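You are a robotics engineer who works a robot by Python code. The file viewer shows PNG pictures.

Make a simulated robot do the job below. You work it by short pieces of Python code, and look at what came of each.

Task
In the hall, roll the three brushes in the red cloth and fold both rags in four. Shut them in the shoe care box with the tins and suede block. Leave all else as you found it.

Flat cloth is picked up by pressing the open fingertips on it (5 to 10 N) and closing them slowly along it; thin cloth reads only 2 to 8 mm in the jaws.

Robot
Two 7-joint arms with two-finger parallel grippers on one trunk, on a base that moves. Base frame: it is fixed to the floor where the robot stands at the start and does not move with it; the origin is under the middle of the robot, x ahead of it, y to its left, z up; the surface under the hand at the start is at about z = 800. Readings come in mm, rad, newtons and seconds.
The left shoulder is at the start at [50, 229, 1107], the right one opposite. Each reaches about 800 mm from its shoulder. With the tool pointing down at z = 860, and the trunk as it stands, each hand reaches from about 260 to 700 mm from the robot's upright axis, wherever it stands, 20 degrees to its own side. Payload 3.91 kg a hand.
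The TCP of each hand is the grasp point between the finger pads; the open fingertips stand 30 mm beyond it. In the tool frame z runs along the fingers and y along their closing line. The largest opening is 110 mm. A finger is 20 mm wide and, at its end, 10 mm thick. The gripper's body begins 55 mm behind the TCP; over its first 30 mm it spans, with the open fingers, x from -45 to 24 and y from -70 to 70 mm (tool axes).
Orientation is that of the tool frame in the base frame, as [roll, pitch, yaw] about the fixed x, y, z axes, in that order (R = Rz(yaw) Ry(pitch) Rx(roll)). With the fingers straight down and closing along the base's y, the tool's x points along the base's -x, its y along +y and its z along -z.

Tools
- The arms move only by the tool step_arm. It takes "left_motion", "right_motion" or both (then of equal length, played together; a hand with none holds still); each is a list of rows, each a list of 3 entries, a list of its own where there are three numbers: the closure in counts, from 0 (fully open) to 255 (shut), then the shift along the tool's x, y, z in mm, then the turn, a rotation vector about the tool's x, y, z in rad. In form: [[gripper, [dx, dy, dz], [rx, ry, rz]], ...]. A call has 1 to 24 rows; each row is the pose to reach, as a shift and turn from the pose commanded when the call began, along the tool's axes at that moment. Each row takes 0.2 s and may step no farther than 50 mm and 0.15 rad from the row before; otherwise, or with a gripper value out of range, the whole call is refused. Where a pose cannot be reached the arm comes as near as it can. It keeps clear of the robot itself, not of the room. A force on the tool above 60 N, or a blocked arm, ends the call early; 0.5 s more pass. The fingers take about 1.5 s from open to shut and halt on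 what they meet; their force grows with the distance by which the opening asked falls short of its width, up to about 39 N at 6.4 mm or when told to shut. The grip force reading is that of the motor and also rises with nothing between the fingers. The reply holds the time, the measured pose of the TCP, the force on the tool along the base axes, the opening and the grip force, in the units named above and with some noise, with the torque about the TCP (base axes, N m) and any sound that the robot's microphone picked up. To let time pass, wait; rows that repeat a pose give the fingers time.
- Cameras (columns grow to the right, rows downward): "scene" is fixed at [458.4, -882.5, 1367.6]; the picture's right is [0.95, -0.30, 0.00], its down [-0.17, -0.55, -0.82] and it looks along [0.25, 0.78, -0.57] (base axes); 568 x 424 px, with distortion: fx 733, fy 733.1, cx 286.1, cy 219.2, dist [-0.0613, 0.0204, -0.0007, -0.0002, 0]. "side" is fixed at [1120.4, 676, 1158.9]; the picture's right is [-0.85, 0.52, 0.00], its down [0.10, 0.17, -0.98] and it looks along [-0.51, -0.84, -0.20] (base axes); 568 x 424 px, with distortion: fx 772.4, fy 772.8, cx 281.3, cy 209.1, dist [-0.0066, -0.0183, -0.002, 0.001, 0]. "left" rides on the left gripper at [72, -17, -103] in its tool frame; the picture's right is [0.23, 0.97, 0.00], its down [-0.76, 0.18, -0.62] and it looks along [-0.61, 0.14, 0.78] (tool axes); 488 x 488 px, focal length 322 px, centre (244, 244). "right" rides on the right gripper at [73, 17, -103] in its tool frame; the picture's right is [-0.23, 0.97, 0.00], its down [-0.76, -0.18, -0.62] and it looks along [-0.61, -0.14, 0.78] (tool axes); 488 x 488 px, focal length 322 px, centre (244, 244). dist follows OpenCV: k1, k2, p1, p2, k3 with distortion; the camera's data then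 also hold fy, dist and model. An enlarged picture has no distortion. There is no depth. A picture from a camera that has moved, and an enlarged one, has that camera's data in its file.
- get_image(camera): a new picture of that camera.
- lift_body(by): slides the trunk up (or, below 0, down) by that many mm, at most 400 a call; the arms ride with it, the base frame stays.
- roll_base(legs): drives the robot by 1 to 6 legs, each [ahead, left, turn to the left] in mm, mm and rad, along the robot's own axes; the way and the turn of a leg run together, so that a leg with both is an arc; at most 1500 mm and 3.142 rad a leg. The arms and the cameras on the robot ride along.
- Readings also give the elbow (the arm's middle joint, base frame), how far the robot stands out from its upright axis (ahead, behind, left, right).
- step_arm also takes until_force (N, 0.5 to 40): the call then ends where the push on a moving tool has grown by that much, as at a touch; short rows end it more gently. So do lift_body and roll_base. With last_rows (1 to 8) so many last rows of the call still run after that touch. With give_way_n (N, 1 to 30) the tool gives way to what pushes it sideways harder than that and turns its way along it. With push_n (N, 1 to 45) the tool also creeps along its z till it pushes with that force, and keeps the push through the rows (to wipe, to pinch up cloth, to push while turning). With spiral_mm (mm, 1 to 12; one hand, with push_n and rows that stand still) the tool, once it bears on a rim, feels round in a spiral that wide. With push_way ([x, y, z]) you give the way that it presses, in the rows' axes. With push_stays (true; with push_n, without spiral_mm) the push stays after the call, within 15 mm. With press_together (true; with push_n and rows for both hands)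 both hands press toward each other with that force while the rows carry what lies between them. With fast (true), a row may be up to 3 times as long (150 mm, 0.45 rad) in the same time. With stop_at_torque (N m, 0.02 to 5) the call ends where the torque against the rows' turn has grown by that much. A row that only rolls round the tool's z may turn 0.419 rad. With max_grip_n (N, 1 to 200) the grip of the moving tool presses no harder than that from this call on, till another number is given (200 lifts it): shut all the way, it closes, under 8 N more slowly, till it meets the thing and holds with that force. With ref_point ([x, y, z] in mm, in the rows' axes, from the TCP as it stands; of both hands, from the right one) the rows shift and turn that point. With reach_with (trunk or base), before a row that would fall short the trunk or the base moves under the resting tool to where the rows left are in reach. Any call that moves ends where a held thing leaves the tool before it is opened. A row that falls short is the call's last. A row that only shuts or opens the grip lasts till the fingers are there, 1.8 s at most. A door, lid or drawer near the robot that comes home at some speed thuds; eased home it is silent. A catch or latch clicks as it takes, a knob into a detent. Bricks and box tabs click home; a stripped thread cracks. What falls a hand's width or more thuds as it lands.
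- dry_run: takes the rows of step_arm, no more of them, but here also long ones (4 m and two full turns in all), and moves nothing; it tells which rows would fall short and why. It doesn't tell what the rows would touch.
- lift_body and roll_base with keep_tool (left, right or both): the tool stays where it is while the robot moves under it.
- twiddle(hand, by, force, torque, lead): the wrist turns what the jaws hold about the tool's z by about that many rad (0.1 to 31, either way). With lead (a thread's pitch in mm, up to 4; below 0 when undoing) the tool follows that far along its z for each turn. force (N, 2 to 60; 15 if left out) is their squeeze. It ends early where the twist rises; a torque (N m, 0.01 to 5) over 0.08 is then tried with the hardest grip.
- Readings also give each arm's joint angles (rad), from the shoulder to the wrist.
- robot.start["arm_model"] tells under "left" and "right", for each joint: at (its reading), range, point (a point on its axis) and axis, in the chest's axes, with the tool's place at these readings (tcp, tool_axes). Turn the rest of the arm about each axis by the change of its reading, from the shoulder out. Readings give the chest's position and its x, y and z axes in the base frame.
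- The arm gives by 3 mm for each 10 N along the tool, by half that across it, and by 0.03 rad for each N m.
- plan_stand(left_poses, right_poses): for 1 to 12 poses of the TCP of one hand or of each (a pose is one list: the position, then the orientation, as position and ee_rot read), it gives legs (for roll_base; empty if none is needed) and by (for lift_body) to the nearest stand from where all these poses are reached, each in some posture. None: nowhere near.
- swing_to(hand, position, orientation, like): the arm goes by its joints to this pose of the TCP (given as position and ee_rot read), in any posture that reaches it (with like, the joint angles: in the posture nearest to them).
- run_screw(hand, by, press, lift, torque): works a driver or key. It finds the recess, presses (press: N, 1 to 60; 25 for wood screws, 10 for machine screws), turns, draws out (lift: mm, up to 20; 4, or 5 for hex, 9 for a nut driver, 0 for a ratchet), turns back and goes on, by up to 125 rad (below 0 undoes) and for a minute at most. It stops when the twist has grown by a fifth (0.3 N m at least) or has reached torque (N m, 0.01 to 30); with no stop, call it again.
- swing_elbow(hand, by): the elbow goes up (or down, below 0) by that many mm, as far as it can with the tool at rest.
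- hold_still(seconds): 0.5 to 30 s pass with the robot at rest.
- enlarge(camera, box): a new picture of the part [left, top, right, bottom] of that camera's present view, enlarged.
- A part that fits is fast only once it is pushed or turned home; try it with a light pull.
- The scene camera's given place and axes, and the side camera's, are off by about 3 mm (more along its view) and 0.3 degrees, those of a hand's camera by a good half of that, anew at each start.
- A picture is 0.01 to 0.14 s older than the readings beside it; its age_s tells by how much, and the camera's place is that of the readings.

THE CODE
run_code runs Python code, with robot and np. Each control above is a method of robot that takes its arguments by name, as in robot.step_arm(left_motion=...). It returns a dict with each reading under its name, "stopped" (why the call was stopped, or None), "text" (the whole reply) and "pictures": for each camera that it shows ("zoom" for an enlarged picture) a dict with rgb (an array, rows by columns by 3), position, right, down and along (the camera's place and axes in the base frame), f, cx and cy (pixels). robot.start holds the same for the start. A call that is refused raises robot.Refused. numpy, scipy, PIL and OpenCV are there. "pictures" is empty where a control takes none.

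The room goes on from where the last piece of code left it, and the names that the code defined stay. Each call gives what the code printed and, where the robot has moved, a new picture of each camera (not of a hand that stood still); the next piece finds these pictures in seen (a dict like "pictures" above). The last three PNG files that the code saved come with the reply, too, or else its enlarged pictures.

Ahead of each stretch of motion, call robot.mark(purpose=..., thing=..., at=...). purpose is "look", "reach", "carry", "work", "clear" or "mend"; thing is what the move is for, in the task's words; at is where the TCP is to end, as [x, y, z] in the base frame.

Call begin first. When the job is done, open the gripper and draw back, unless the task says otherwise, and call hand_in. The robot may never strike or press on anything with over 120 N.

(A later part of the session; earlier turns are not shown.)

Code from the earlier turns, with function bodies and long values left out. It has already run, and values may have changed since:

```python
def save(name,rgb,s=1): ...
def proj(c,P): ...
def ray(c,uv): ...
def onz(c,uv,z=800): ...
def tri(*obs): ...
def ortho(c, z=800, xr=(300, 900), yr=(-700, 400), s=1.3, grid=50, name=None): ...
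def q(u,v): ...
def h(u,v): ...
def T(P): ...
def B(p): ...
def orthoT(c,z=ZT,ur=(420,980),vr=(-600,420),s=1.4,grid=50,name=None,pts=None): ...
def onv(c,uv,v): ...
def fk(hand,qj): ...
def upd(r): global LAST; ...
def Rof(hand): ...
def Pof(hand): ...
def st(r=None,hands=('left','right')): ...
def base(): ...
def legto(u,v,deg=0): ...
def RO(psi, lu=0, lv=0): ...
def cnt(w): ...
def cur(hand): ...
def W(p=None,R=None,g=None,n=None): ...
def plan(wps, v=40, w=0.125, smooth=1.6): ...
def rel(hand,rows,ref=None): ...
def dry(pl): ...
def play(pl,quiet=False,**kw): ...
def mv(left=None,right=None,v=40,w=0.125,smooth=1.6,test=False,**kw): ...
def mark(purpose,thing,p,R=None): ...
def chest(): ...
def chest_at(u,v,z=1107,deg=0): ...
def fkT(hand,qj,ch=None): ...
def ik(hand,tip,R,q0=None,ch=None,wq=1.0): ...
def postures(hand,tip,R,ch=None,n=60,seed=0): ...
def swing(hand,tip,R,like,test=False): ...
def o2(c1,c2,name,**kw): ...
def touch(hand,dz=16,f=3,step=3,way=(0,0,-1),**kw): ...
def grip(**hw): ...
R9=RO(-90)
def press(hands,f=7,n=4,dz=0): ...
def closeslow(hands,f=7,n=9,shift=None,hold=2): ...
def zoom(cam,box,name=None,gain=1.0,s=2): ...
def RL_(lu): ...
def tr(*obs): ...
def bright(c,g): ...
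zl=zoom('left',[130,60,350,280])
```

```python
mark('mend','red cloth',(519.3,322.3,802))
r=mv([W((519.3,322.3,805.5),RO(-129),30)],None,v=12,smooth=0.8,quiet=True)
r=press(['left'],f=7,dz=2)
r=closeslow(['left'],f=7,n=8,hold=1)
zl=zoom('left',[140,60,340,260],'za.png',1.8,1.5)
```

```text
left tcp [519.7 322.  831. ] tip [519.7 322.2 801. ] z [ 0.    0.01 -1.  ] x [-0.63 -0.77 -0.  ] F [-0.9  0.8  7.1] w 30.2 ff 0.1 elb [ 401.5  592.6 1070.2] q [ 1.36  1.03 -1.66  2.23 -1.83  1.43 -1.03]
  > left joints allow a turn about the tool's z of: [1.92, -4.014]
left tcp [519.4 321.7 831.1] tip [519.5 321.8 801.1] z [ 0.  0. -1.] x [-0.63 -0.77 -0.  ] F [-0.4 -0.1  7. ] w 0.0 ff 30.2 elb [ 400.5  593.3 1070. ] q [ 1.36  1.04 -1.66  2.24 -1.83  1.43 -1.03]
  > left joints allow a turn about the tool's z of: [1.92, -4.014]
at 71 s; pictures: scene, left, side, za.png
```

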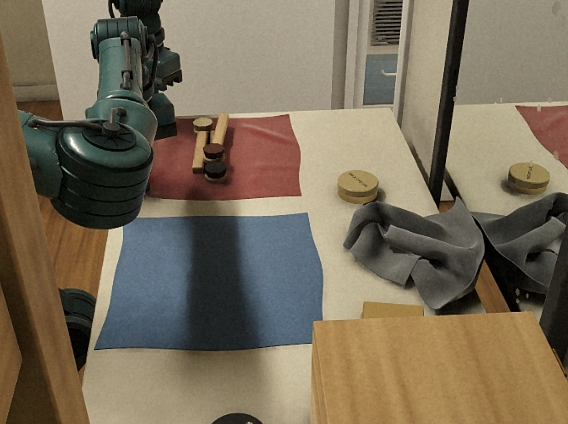

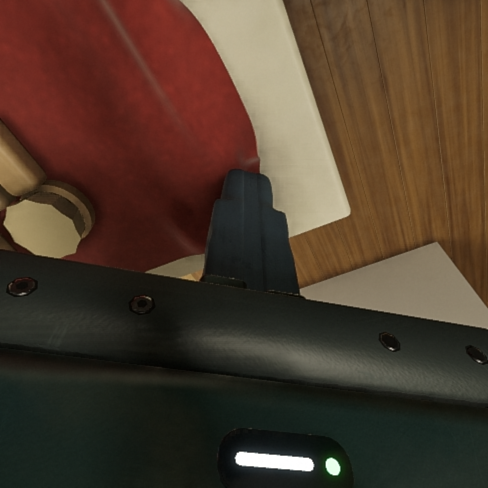

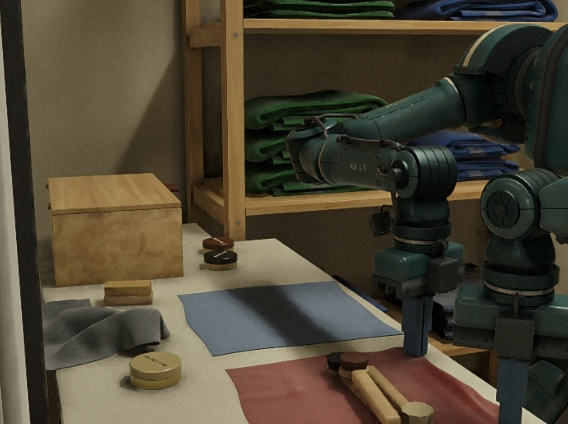

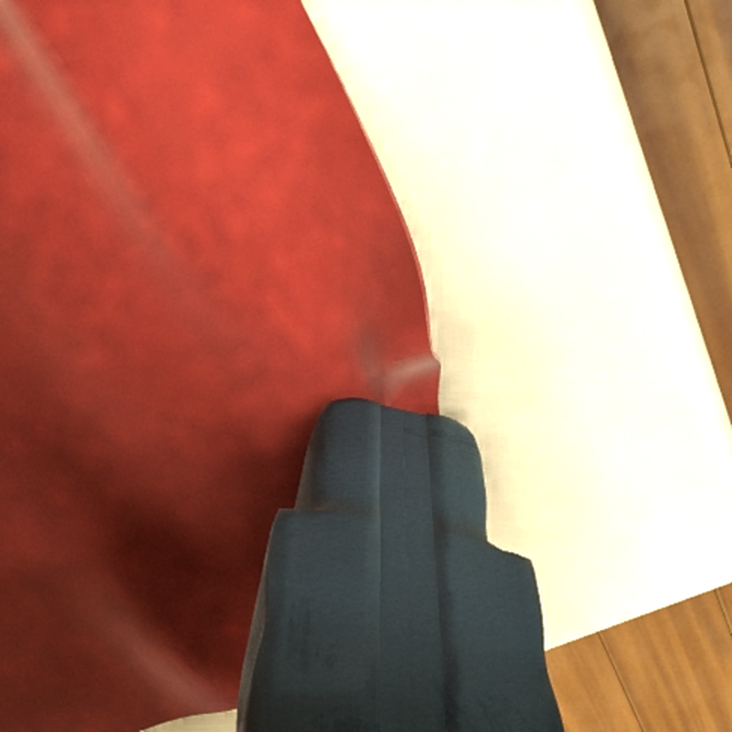

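```python
mark('mend','red cloth',(510,322,803))
r=mv([W((519,322,810),g=0,n=1),W((514,322,826),RO(-178),22)],None,v=16,w=0.14,smooth=0.8)
zl=zoom('left',[130,60,350,280])
orthoT(bright(zl,1.8),z=802,ur=(470,570),vr=(270,370),s=8,grid=10,name='o1.png')
```

```text
left tcp [513.6 322.4 852.6] tip [513.5 322.5 822.6] z [-0.  0. -1.] x [-1.   -0.03  0.  ] F [ 0.2 -0.3  0. ] w 22.6 ff 0.2 elb [ 397.6  596.7 1079.9] q [ 1.41  1.06 -1.65  2.28 -1.77  1.46 -1.87]
  > left joints allow a turn about the tool's z of: [1.047, -4.887]
at 73 s; pictures: scene, left, side, o1.png
```

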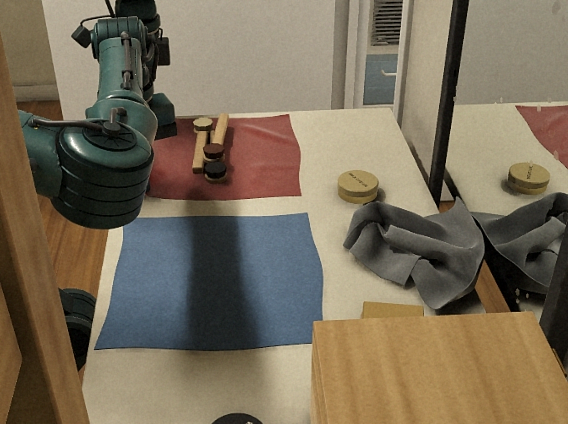

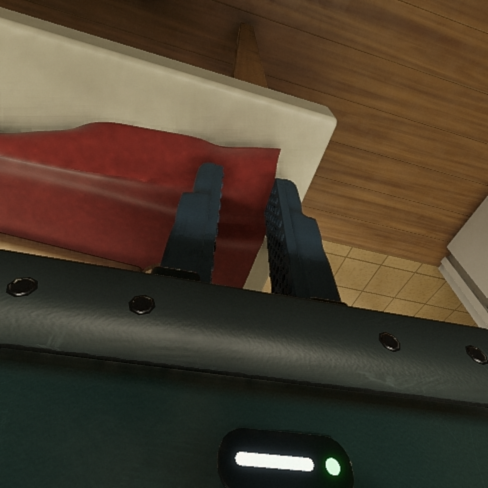

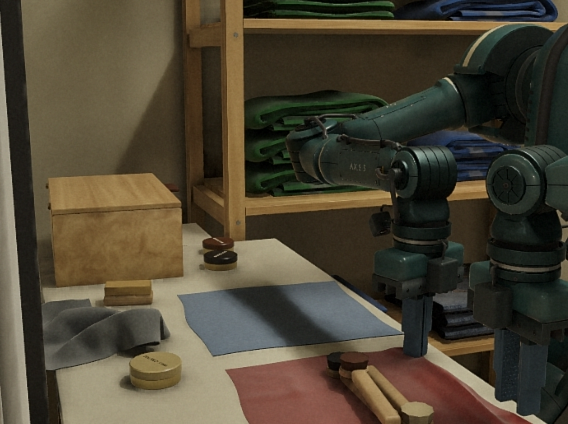

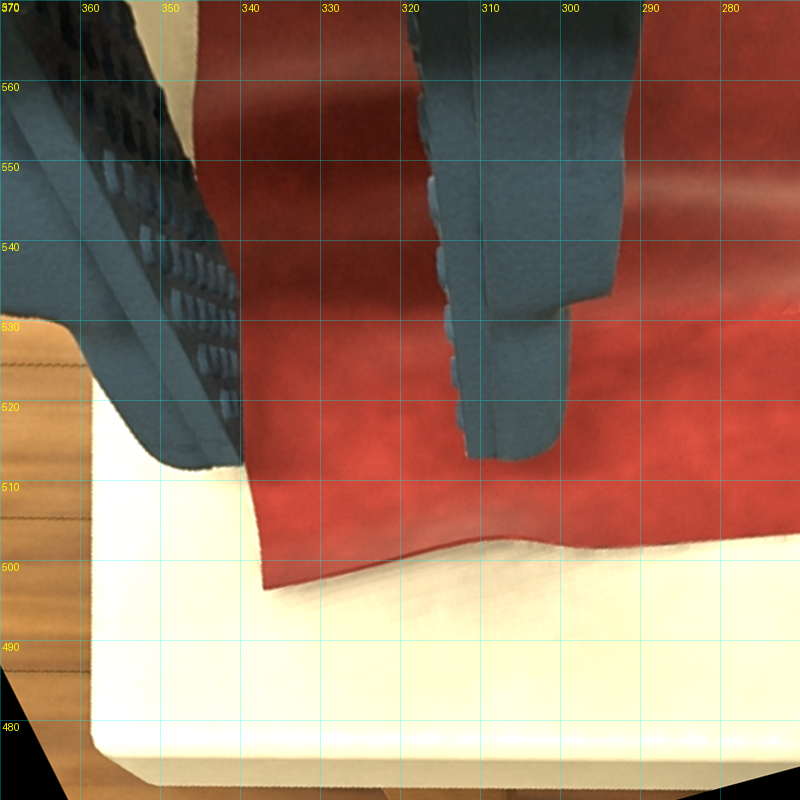

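```python
mark('mend','red cloth',(509,309,802))
r=mv([W((509.5,309,805.5),RO(-176),32)],None,v=12,smooth=0.8,quiet=True)
r=press(['left'],f=7,dz=2)
r=closeslow(['left'],f=7,n=8,hold=1,shift={'left':(0,-6,0)})
zl=zoom('left',[140,60,340,260],'za.png',1.8,1.5)
```

```text
left tcp [509.8 308.6 831.2] tip [509.8 308.8 801.2] z [-0.    0.01 -1.  ] x [-1.   -0.07  0.  ] F [-0.4  0.8  7.6] w 32.4 ff 0.2 elb [ 409.9  587.1 1071. ] q [ 1.38  1.   -1.69  2.26 -1.84  1.43 -1.78]
  > left joints allow a turn about the tool's z of: [1.222, -4.887]
left tcp [509.9 302.6 831. ] tip [510.  302.7 801. ] z [ 0.  0. -1.] x [-1.   -0.07 -0.  ] F [-0.   1.1  7.7] w 1.9 ff 39.4 elb [ 415.   582.9 1069. ] q [ 1.37  0.98 -1.69  2.26 -1.84  1.43 -1.76]
  > left joints allow a turn about the tool's z of: [1.222, -4.887]
at 79 s; pictures: scene, left, side, za.png
```

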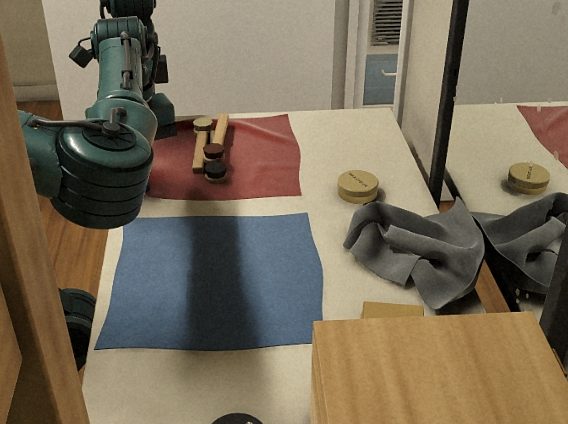

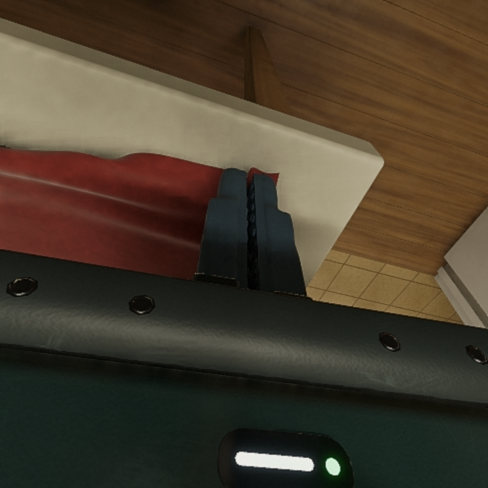

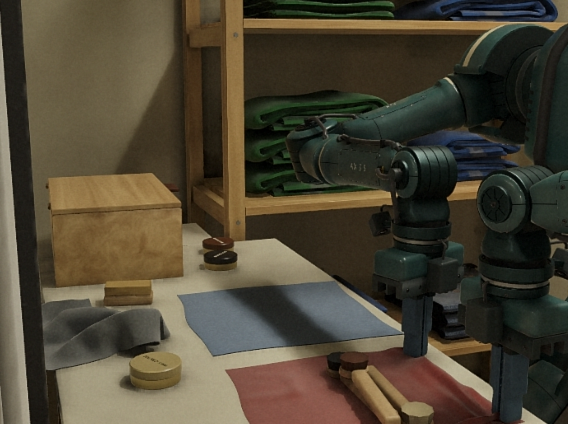

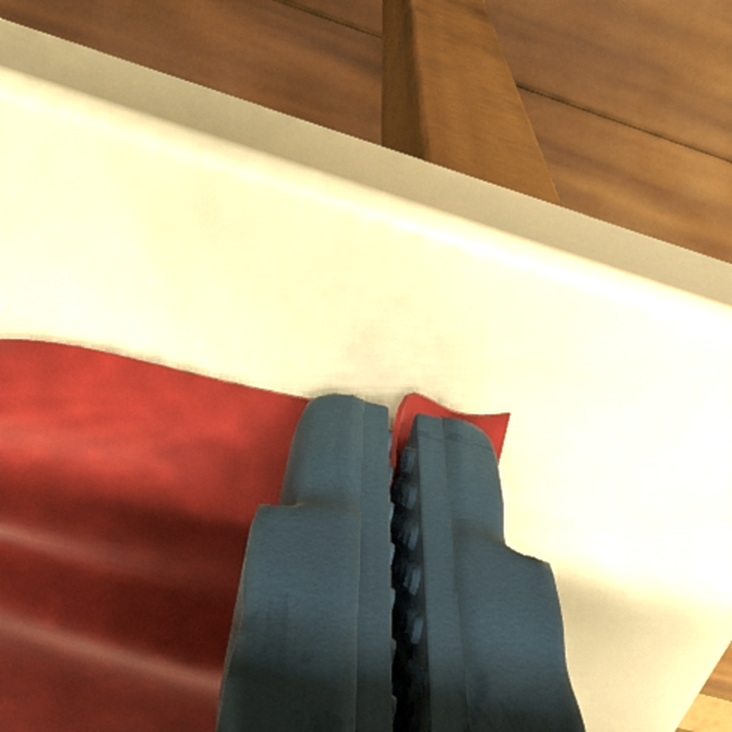

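```python
c=seen['scene']
print('cream',T(onz(c,(202.5,122),825)),'brown',T(onz(c,(213.5,148),836)),'black',T(onz(c,(216,167),825)),'Cend',T(onz(c,(223.5,115),826)),'Aend',T(onz(c,(198,166),814)))
print('far corners',T(onz(c,(289.5,114),802)),T(onz(c,(301.5,197),802)))
def path_(v0,v1,psi):
    return [W((520,v0,828),RO(psi,-2)),W((543,(v0+v1)/2,852),RO(psi,-7)),W((580,v1,862),RO(psi,-13)),W((618,v1,853),RO(psi,-20)),W((645,v1,838),RO(psi,-25))]
pl=plan({'right':path_(121,116,-70),'left':path_(304,308,-176)},v=16,smooth=1.5)
r=dry(pl)
if 'short' not in r['text']:
    mark('work','red cloth',(645,116,838),RL_(-25)); play(pl)
za=zoom('scene',[150,95,330,215],'za.png',1.2)
zb=zoom('side',[280,300,480,424],'zb.png',1.8)
```

```text
cream [603.  283.3 825. ] brown [619.2 177.9 836. ] black [621.5 141.7 825. ] Cend [637.  302.3 826. ] Aend [595.  165.7 814. ]
far corners [748.5 342.2 802. ] [738.9  86.4 802. ]
13 rows; dry: every row is in reach
right tcp [657.6 116.8 863.7] tip [644.8 116.7 836.5] z [-0.42 -0.   -0.91] x [ 0.31 -0.94 -0.14] F [0.2 2.6 0.4] w 1.2 ff 39.6 elb [ 531.8 -101.8 1040.8] q [ 1.34 -0.   -1.38  0.9   1.62 -1.85 -1.  ]
left tcp [657.7 307.9 861.7] tip [644.8 307.6 834.6] z [-0.43 -0.01 -0.9 ] x [-0.9  -0.06  0.43] F [-0.  -2.8  0.1] w 1.9 ff 38.9 elb [ 499.8  486.3 1071. ] q [ 1.44  0.57 -1.59  1.27 -1.36  1.78 -2.36]
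  > left joints allow a turn about the tool's z of: [0.524, -5.585]
  > right joints allow a turn about the tool's z of: [4.014, -1.92]
at 82 s; pictures: scene, right, left, side, za.png, zb.png
```

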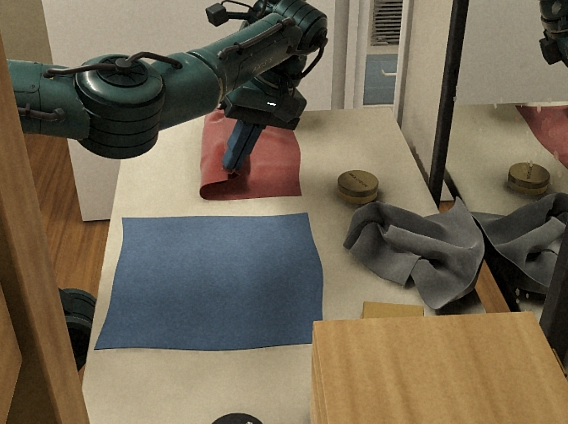

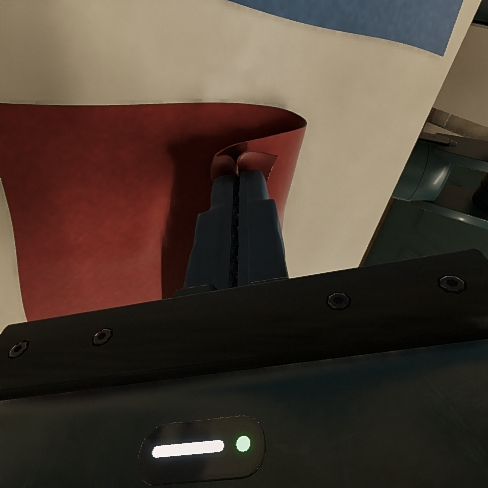

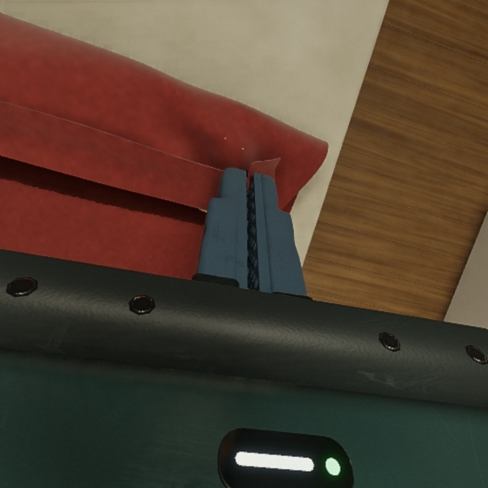

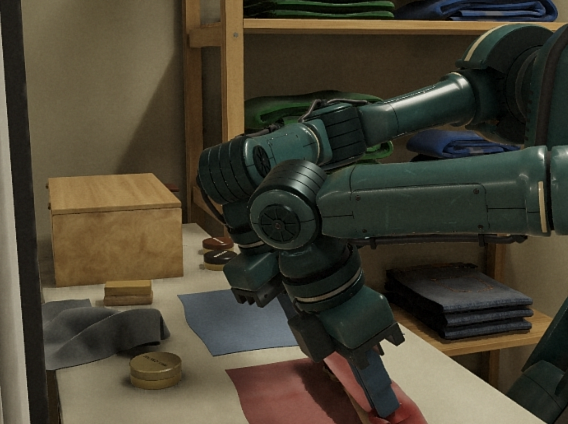

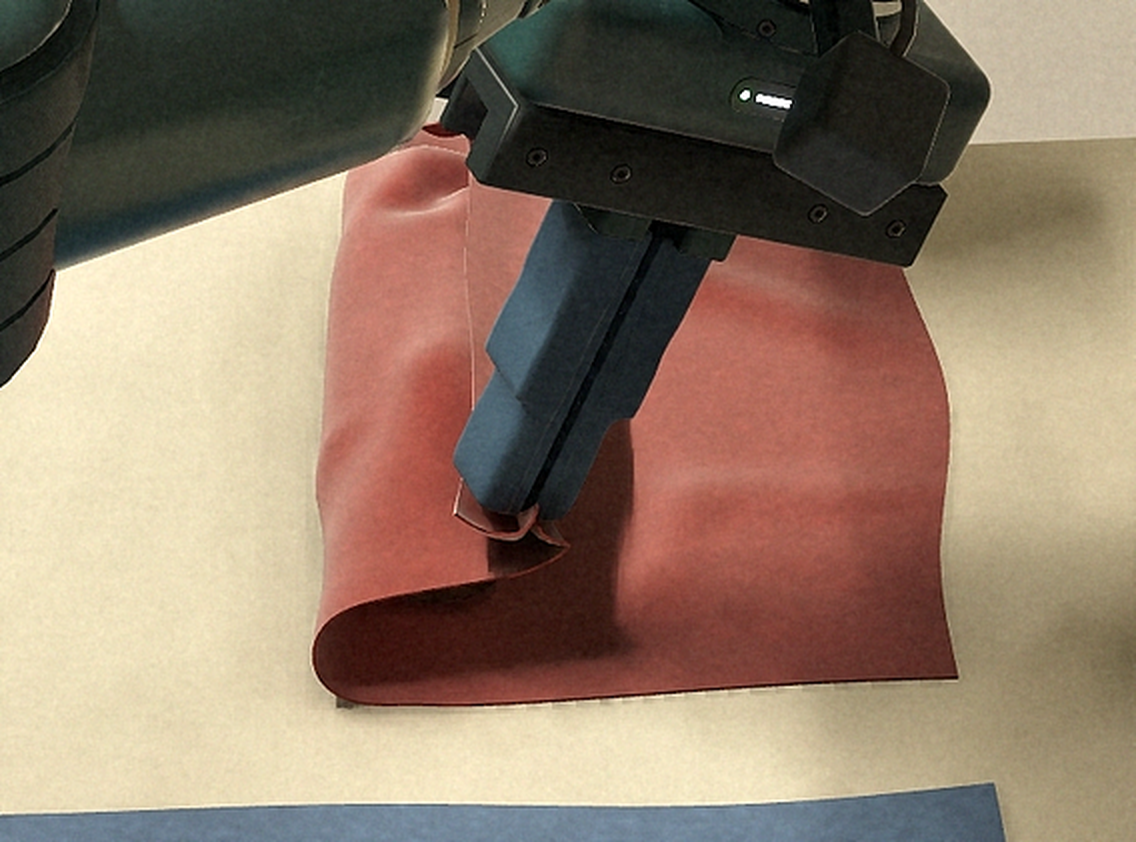

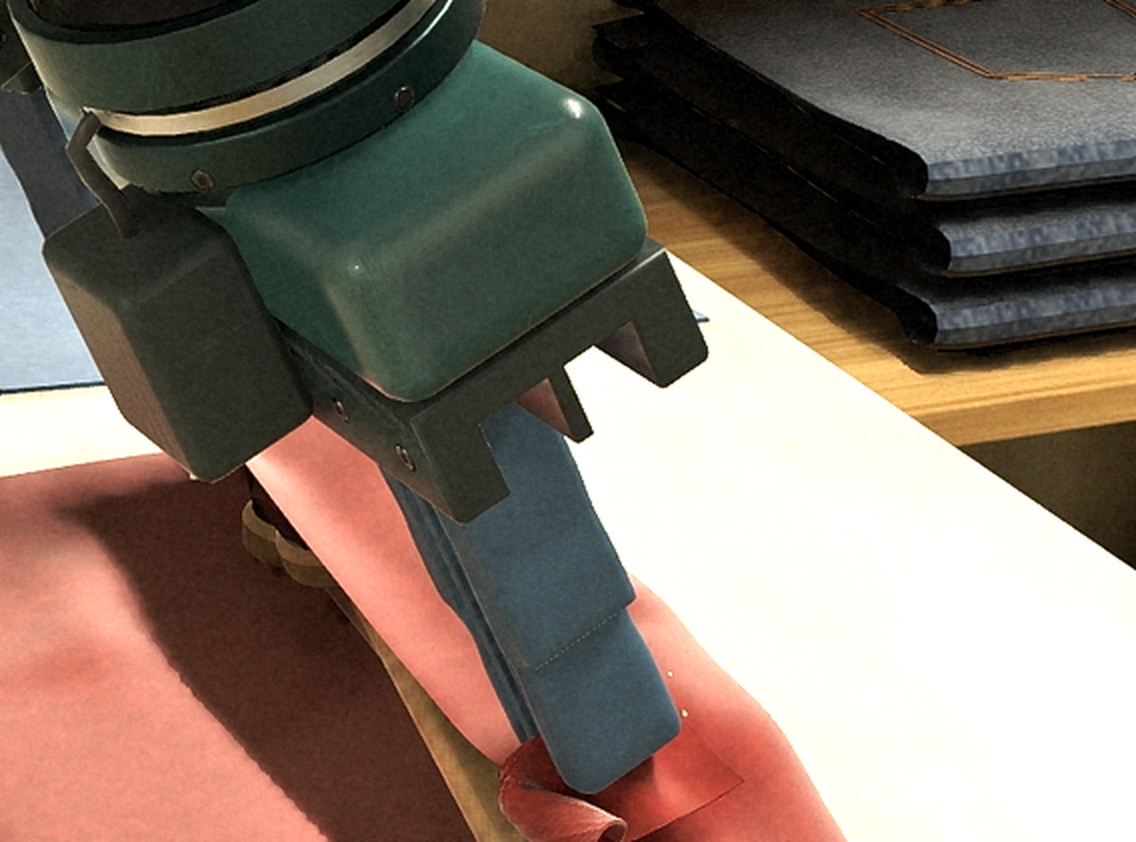

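```python
pl=plan({'right':[W((649,120,842),RO(-115,-15,28)),W((655,123,843),RO(-160,-5,42)),W((660,124,840),RO(-195,0,48))],
         'left':[W((649,304,842),RO(-131,-15,-28)),W((655,301,843),RO(-86,-5,-42)),W((660,300,840),RO(-51,0,-48))]},v=16,w=0.135,smooth=1.2)
r=dry(pl)
for hd in pl:
    for i in (6,12,len(pl[hd])-1):
        p,R,g=pl[hd][i]; qj,e,el=ik(hd,p,R); print(hd,p.round(),R[:,0].round(2),R[:,2].round(2),qj.round(2),round(e,1),el.round())
```

```text
18 rows; dry: every row is in reach
right [649. 120. 842.] [-0.46 -0.83 -0.32] [-0.26  0.47 -0.84] [ 1.16  0.34 -1.19  1.34  1.66 -1.47 -0.24] 0.0 [ 506. -206.  997.]
right [655. 123. 843.] [-0.95 -0.28 -0.14] [-0.08  0.67 -0.73] [ 1.    0.47 -1.08  1.54  1.6  -1.22  0.5 ] 0.0 [ 474. -246.  963.]
right [660. 124. 840.] [-0.97  0.17  0.19] [ 0.    0.74 -0.67] [ 0.89  0.49 -0.98  1.59  1.54 -1.13  1.05] 0.0 [ 454. -254.  940.]
left [649. 304. 842.] [-0.59 -0.61  0.52] [-0.26 -0.47 -0.84] [ 1.35  0.84 -1.49  1.43 -1.14  1.44 -1.78] 0.0 [ 446.  555. 1061.]
left [655. 301. 843.] [ 0.11 -0.74  0.66] [-0.08 -0.67 -0.73] [ 1.32  0.99 -1.55  1.52 -0.95  1.15 -1.18] 0.0 [ 412.  584. 1063.]
left [660. 300. 840.] [ 0.63 -0.52  0.58] [ 0.   -0.74 -0.67] [ 1.35  1.03 -1.65  1.55 -0.81  1.   -0.73] 0.0 [ 401.  593. 1069.]
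at 82 s; pictures: scene, side
```

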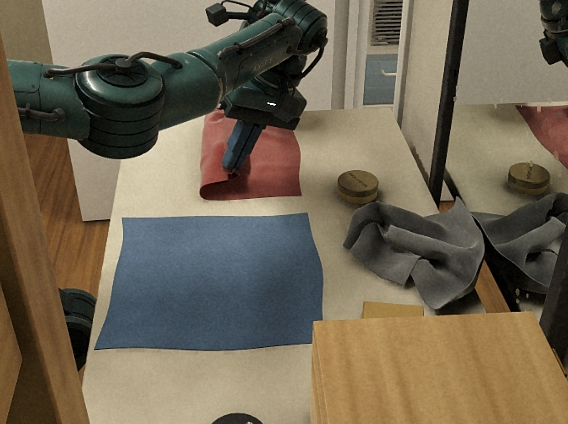

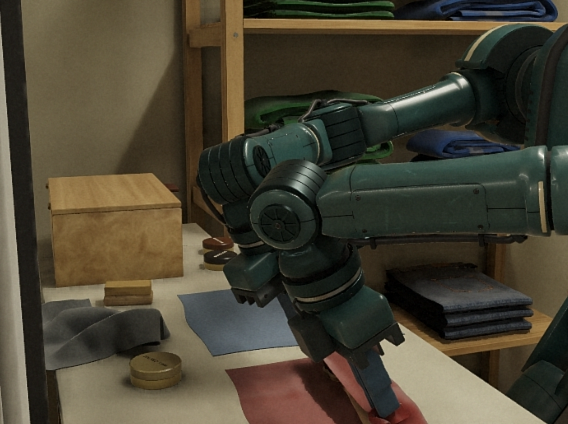

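```python
mark('work','red cloth',(660,124,840),RO(-195,0,48)); play(pl)
za=zoom('scene',[150,95,330,215],'za.png',1.2)
zb=zoom('side',[260,290,480,424],'zb.png',1.8)
```

```text
right tcp [660.2 101.2 858.8] tip [660.2 123.4 838.7] z [ 0.    0.74 -0.67] x [-0.97  0.17  0.19] F [-0.2 -0.4  0. ] w 0.2 ff 38.9 elb [ 463.4 -265.5  963.9] q [ 0.99  0.54 -1.13  1.59  1.63 -1.03  1.05]
left tcp [660.2 322.3 860.7] tip [660.4 300.1 840.5] z [ 0.   -0.74 -0.67] x [ 0.64 -0.52  0.57] F [ 0.8 -0.5 -0.2] w 1.9 ff 39.0 elb [ 397.3  593.6 1055.9] q [ 1.26  1.04 -1.52  1.55 -0.89  1.03 -0.68]
  > left joints allow a turn about the tool's z of: [2.443, -4.189]
  > right joints allow a turn about the tool's z of: [1.92, -4.014]
at 86 s; pictures: scene, right, left, side, za.png, zb.png
```

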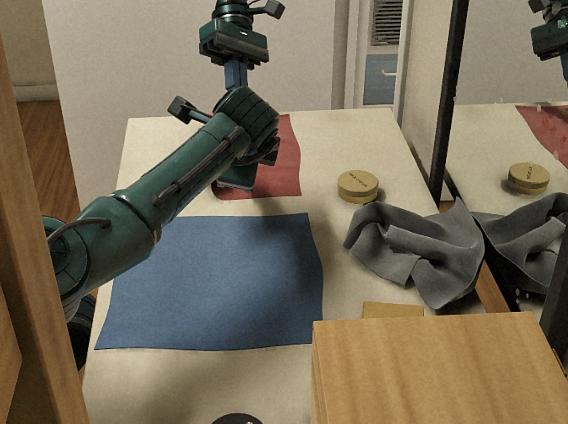

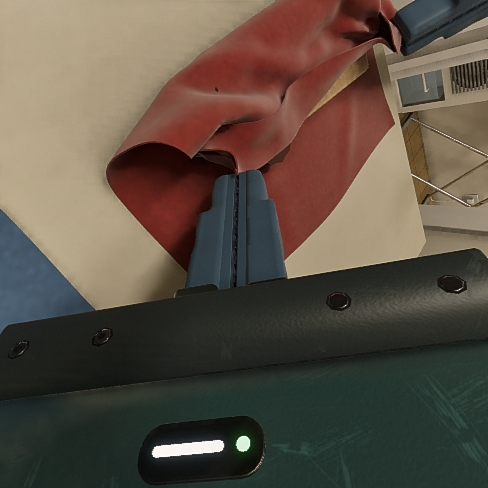

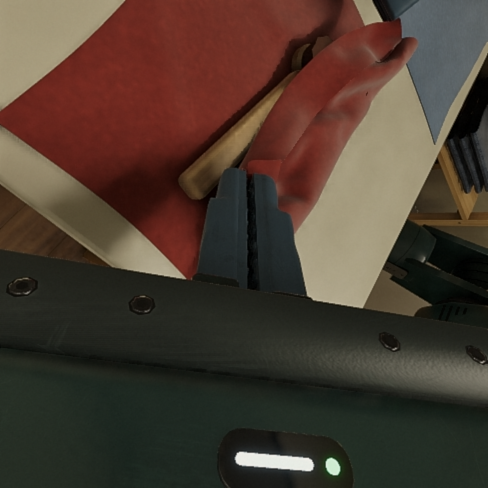

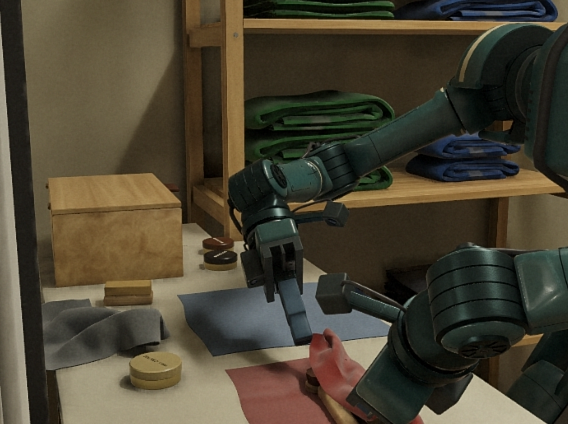

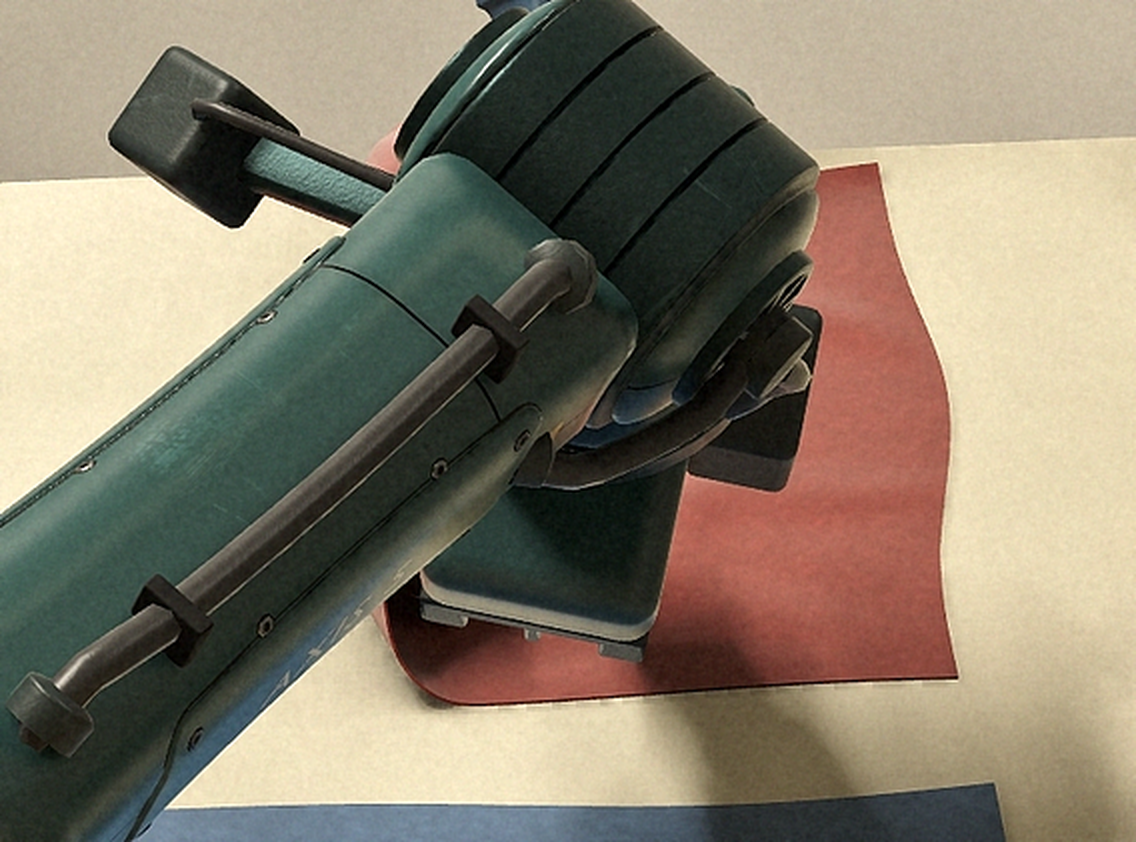

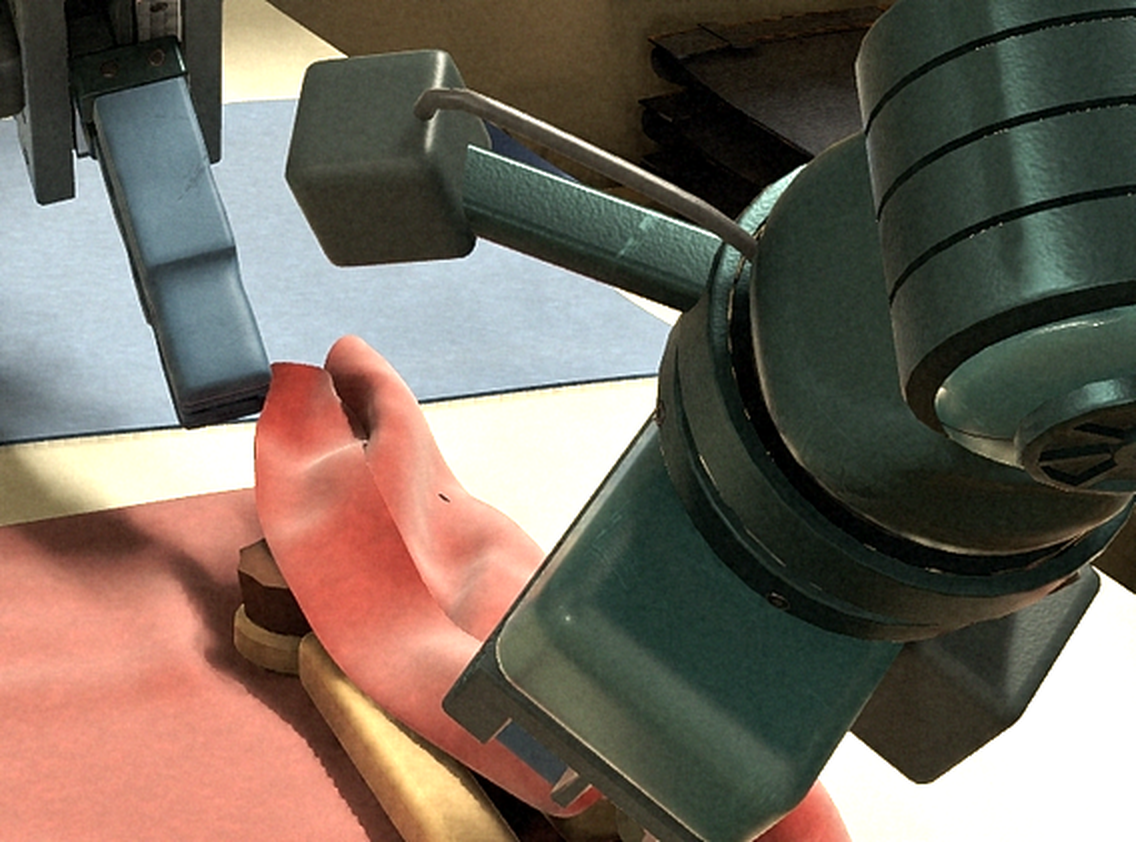

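```python
za=zoom('right',[95,0,425,270],'za.png',1.6,2.6)
zb=zoom('left',[160,0,430,280],'zb.png',1.8,2.4)
```

```text
at 86 s; pictures: za.png, zb.png
```

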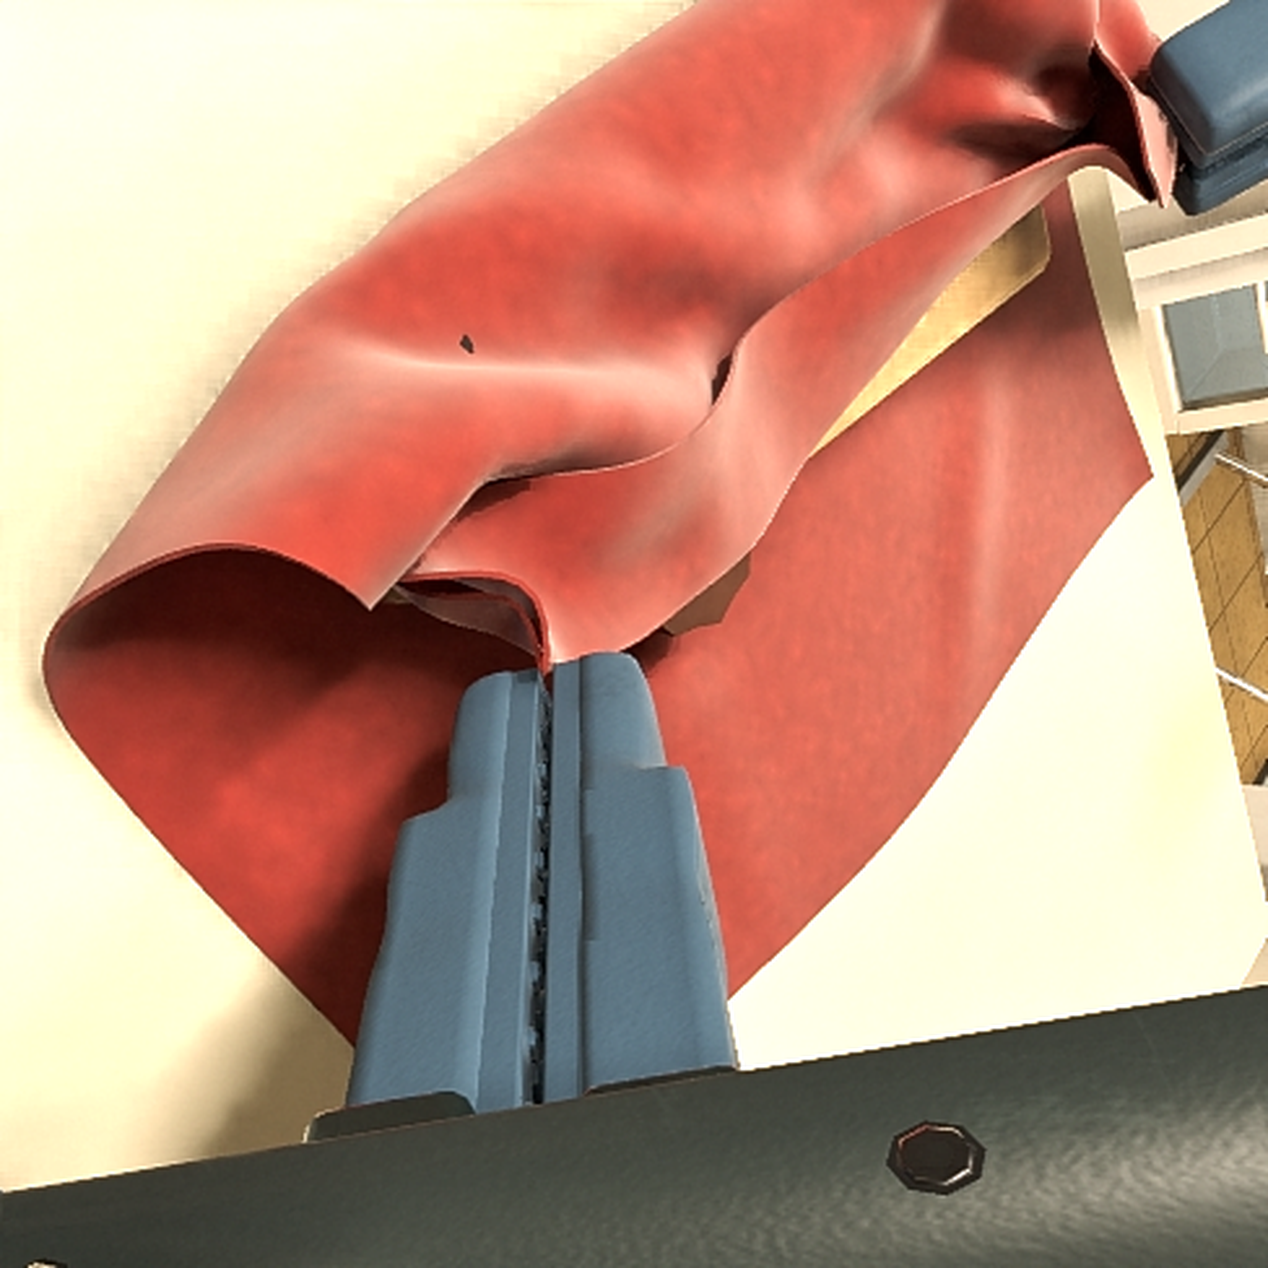

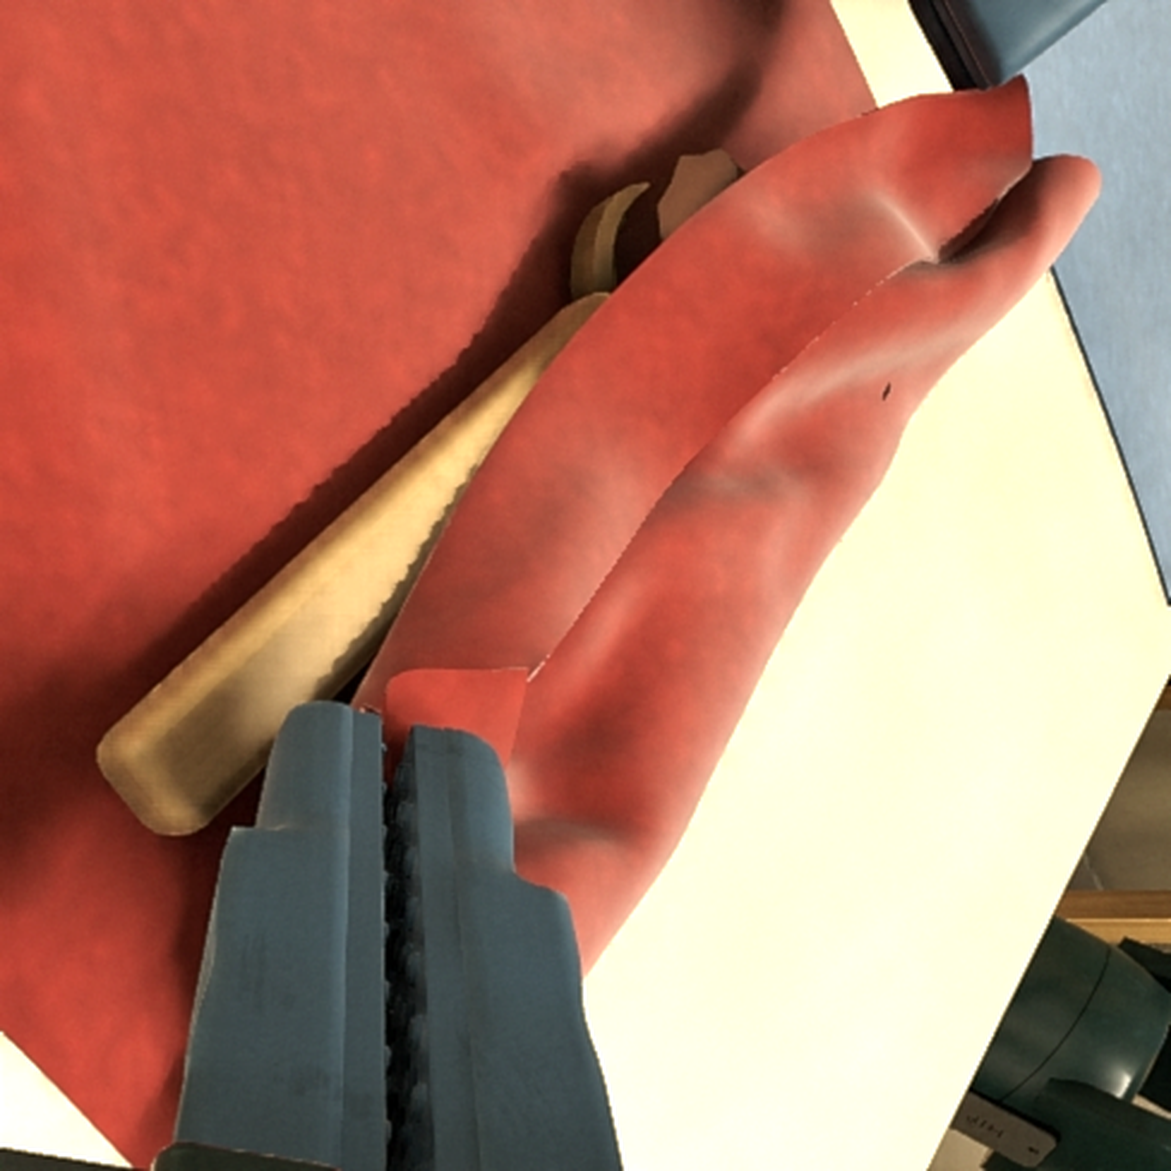

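```python
pl=plan({'right':[W((640,122,852),RO(-170,0,36)),W((590,119,858),RO(-130,0,18)),W((540,116,842),RO(-95,0,4)),W((522,114,826),RO(-80,0,0))],
         'left':[W((636,303,856),RO(-78,0,-36)),W((580,305,860),RO(-120,0,-18)),W((522,306,838),RO(-160,0,-4)),W((503,306,816),RO(-176,0,0))]},v=20,w=0.14,smooth=1.2)
r=dry(pl)
if 'short' not in r['text']:
    mark('mend','red cloth',(522,114,826)); play(pl)
za=zoom('scene',[110,95,310,215],'za.png',1.2)
zb=zoom('side',[300,300,520,424],'zb.png',1.6)
```

```text
18 rows; dry: every row is in reach
right tcp [521.9 115.2 856.3] tip [522.  115.5 826.3] z [ 0.    0.01 -1.  ] x [ 0.18 -0.98 -0.01] F [-0.   5.5 -0.1] w 0.0 ff 38.4 elb [ 526.3 -186.7 1044.9] q [ 1.36  0.28 -1.57  1.93  1.36 -1.58 -0.1 ]
left tcp [504.5 305.4 845.9] tip [504.7 305.2 815.9] z [ 0.   -0.01 -1.  ] x [-1.   -0.06 -0.  ] F [ 0.7 -5.8  0.6] w 1.9 ff 39.0 elb [ 410.8  588.1 1084. ] q [ 1.45  1.01 -1.73  2.3  -1.79  1.42 -1.76]
  > left joints allow a turn about the tool's z of: [1.222, -4.712]
  > right joints allow a turn about the tool's z of: [3.142, -2.793]
at 90 s; pictures: scene, right, left, side, za.png, zb.png
```

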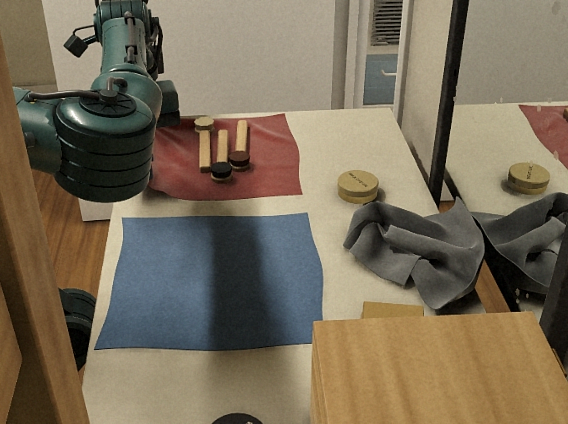

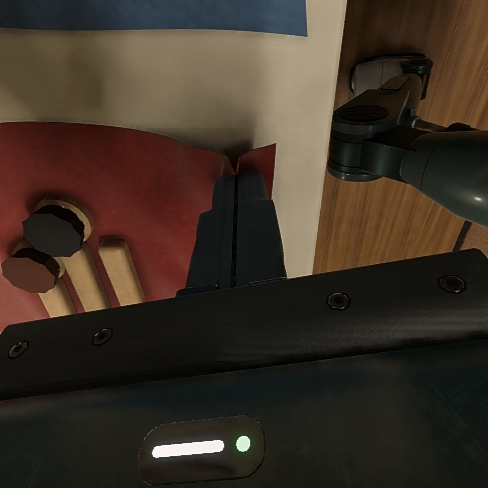

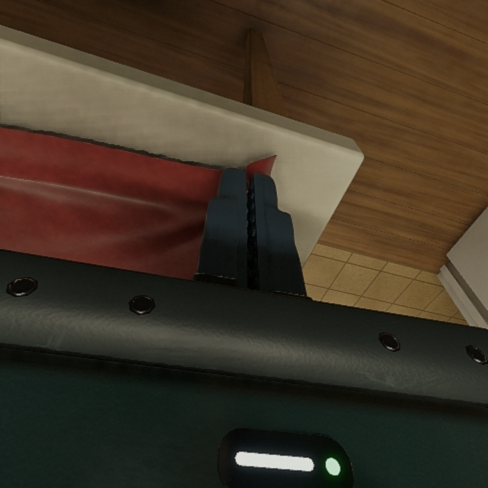

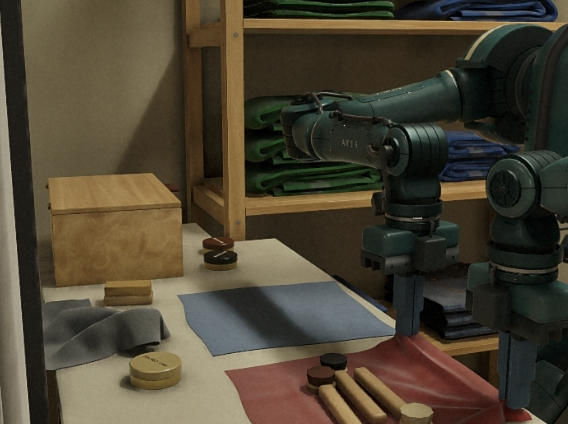

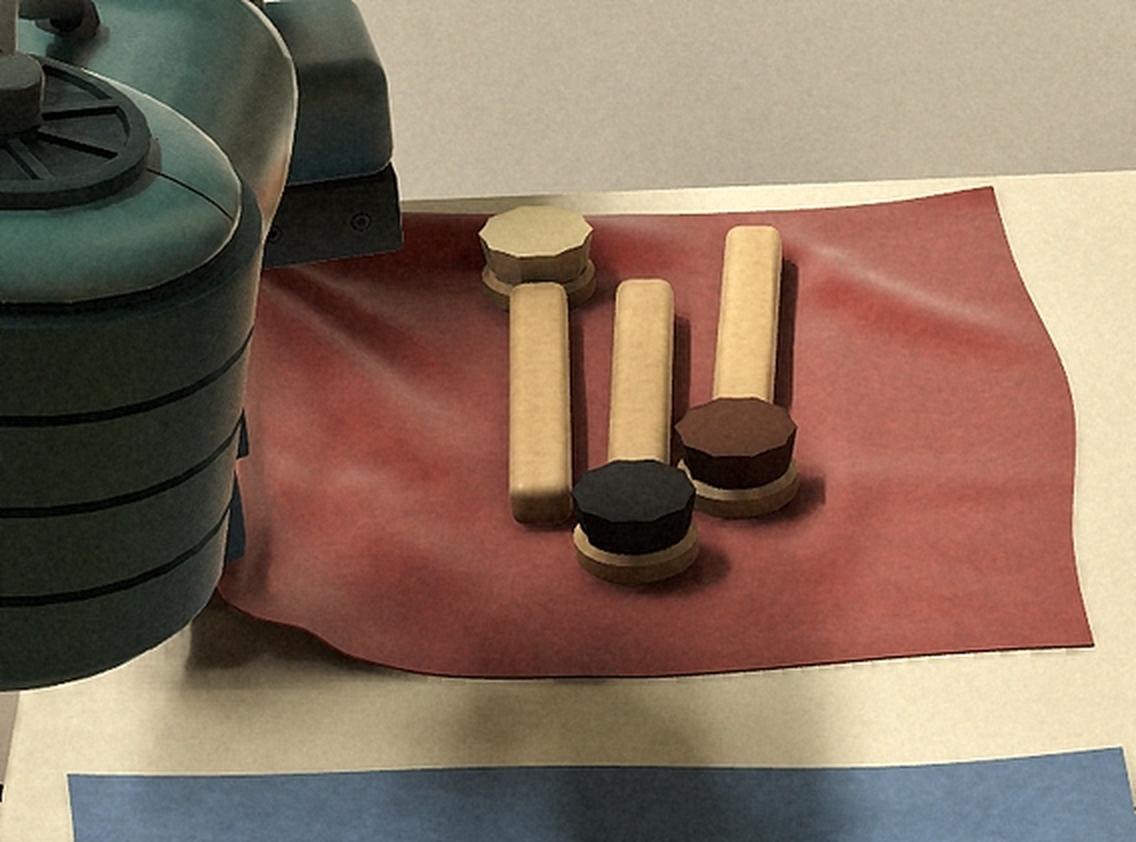

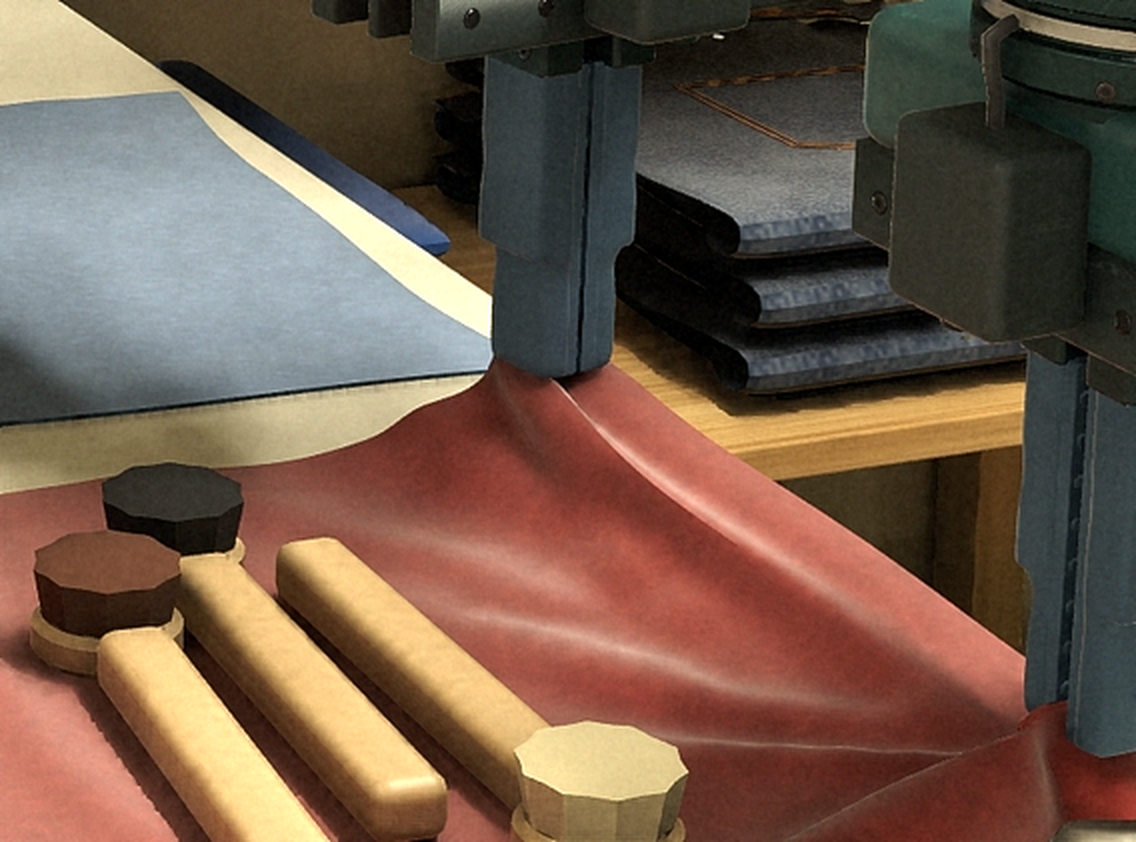

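```python
mark('mend','red cloth',(526,119,803))
r=mv([W((507,304,804),RO(-178))],[W((526,120,804),RO(-85))],v=8,smooth=1.0,quiet=True)
r=grip(right=30,quiet=True)
c=seen['scene']
for n,uv in dict(Aend=(540,492),Aneck=(540,286),Bneck=(640,462),Bend=(645,283),Cneck=(743,400),Cend=(754,230)).items(): print(n,T(onz(za,h(*uv),814)))
for n,uv in dict(A=(536,231),B=(634,490),C=(737,428)).items(): print(n,T(onz(za,h(*uv),824)))
mark('mend','brown brush',(657,220,806))
r=mv([W((500,370,850),g=0,n=1)] if False else None,[W((530,118,838)),W((640,128,850),R9,21)],v=30,smooth=1.2)
```

```text
Aend [604.8 161.2 814. ]
Aneck [605.7 273.7 814. ]
Bneck [630.9 173.8 814. ]
Bend [635.1 272.6 814. ]
Cneck [659.4 203.7 814. ]
Cend [667.3 301.6 814. ]
A [605.4 287.8 824. ]
B [629. 143. 824.]
C [656.6 171.7 824. ]
right tcp [639.9 127.3 879.9] tip [639.7 127.3 849.9] z [-0.01 -0.   -1.  ] x [ 0. -1.  0.] F [-0.   0.1  0.2] w 21.1 ff 0.1 elb [ 535.3 -153.  1065.1] q [ 1.42  0.17 -1.5   1.45  1.43 -1.6  -0.29]
  > right joints allow a turn about the tool's z of: [3.316, -2.618]
at 94 s; pictures: scene, right, left, side
```

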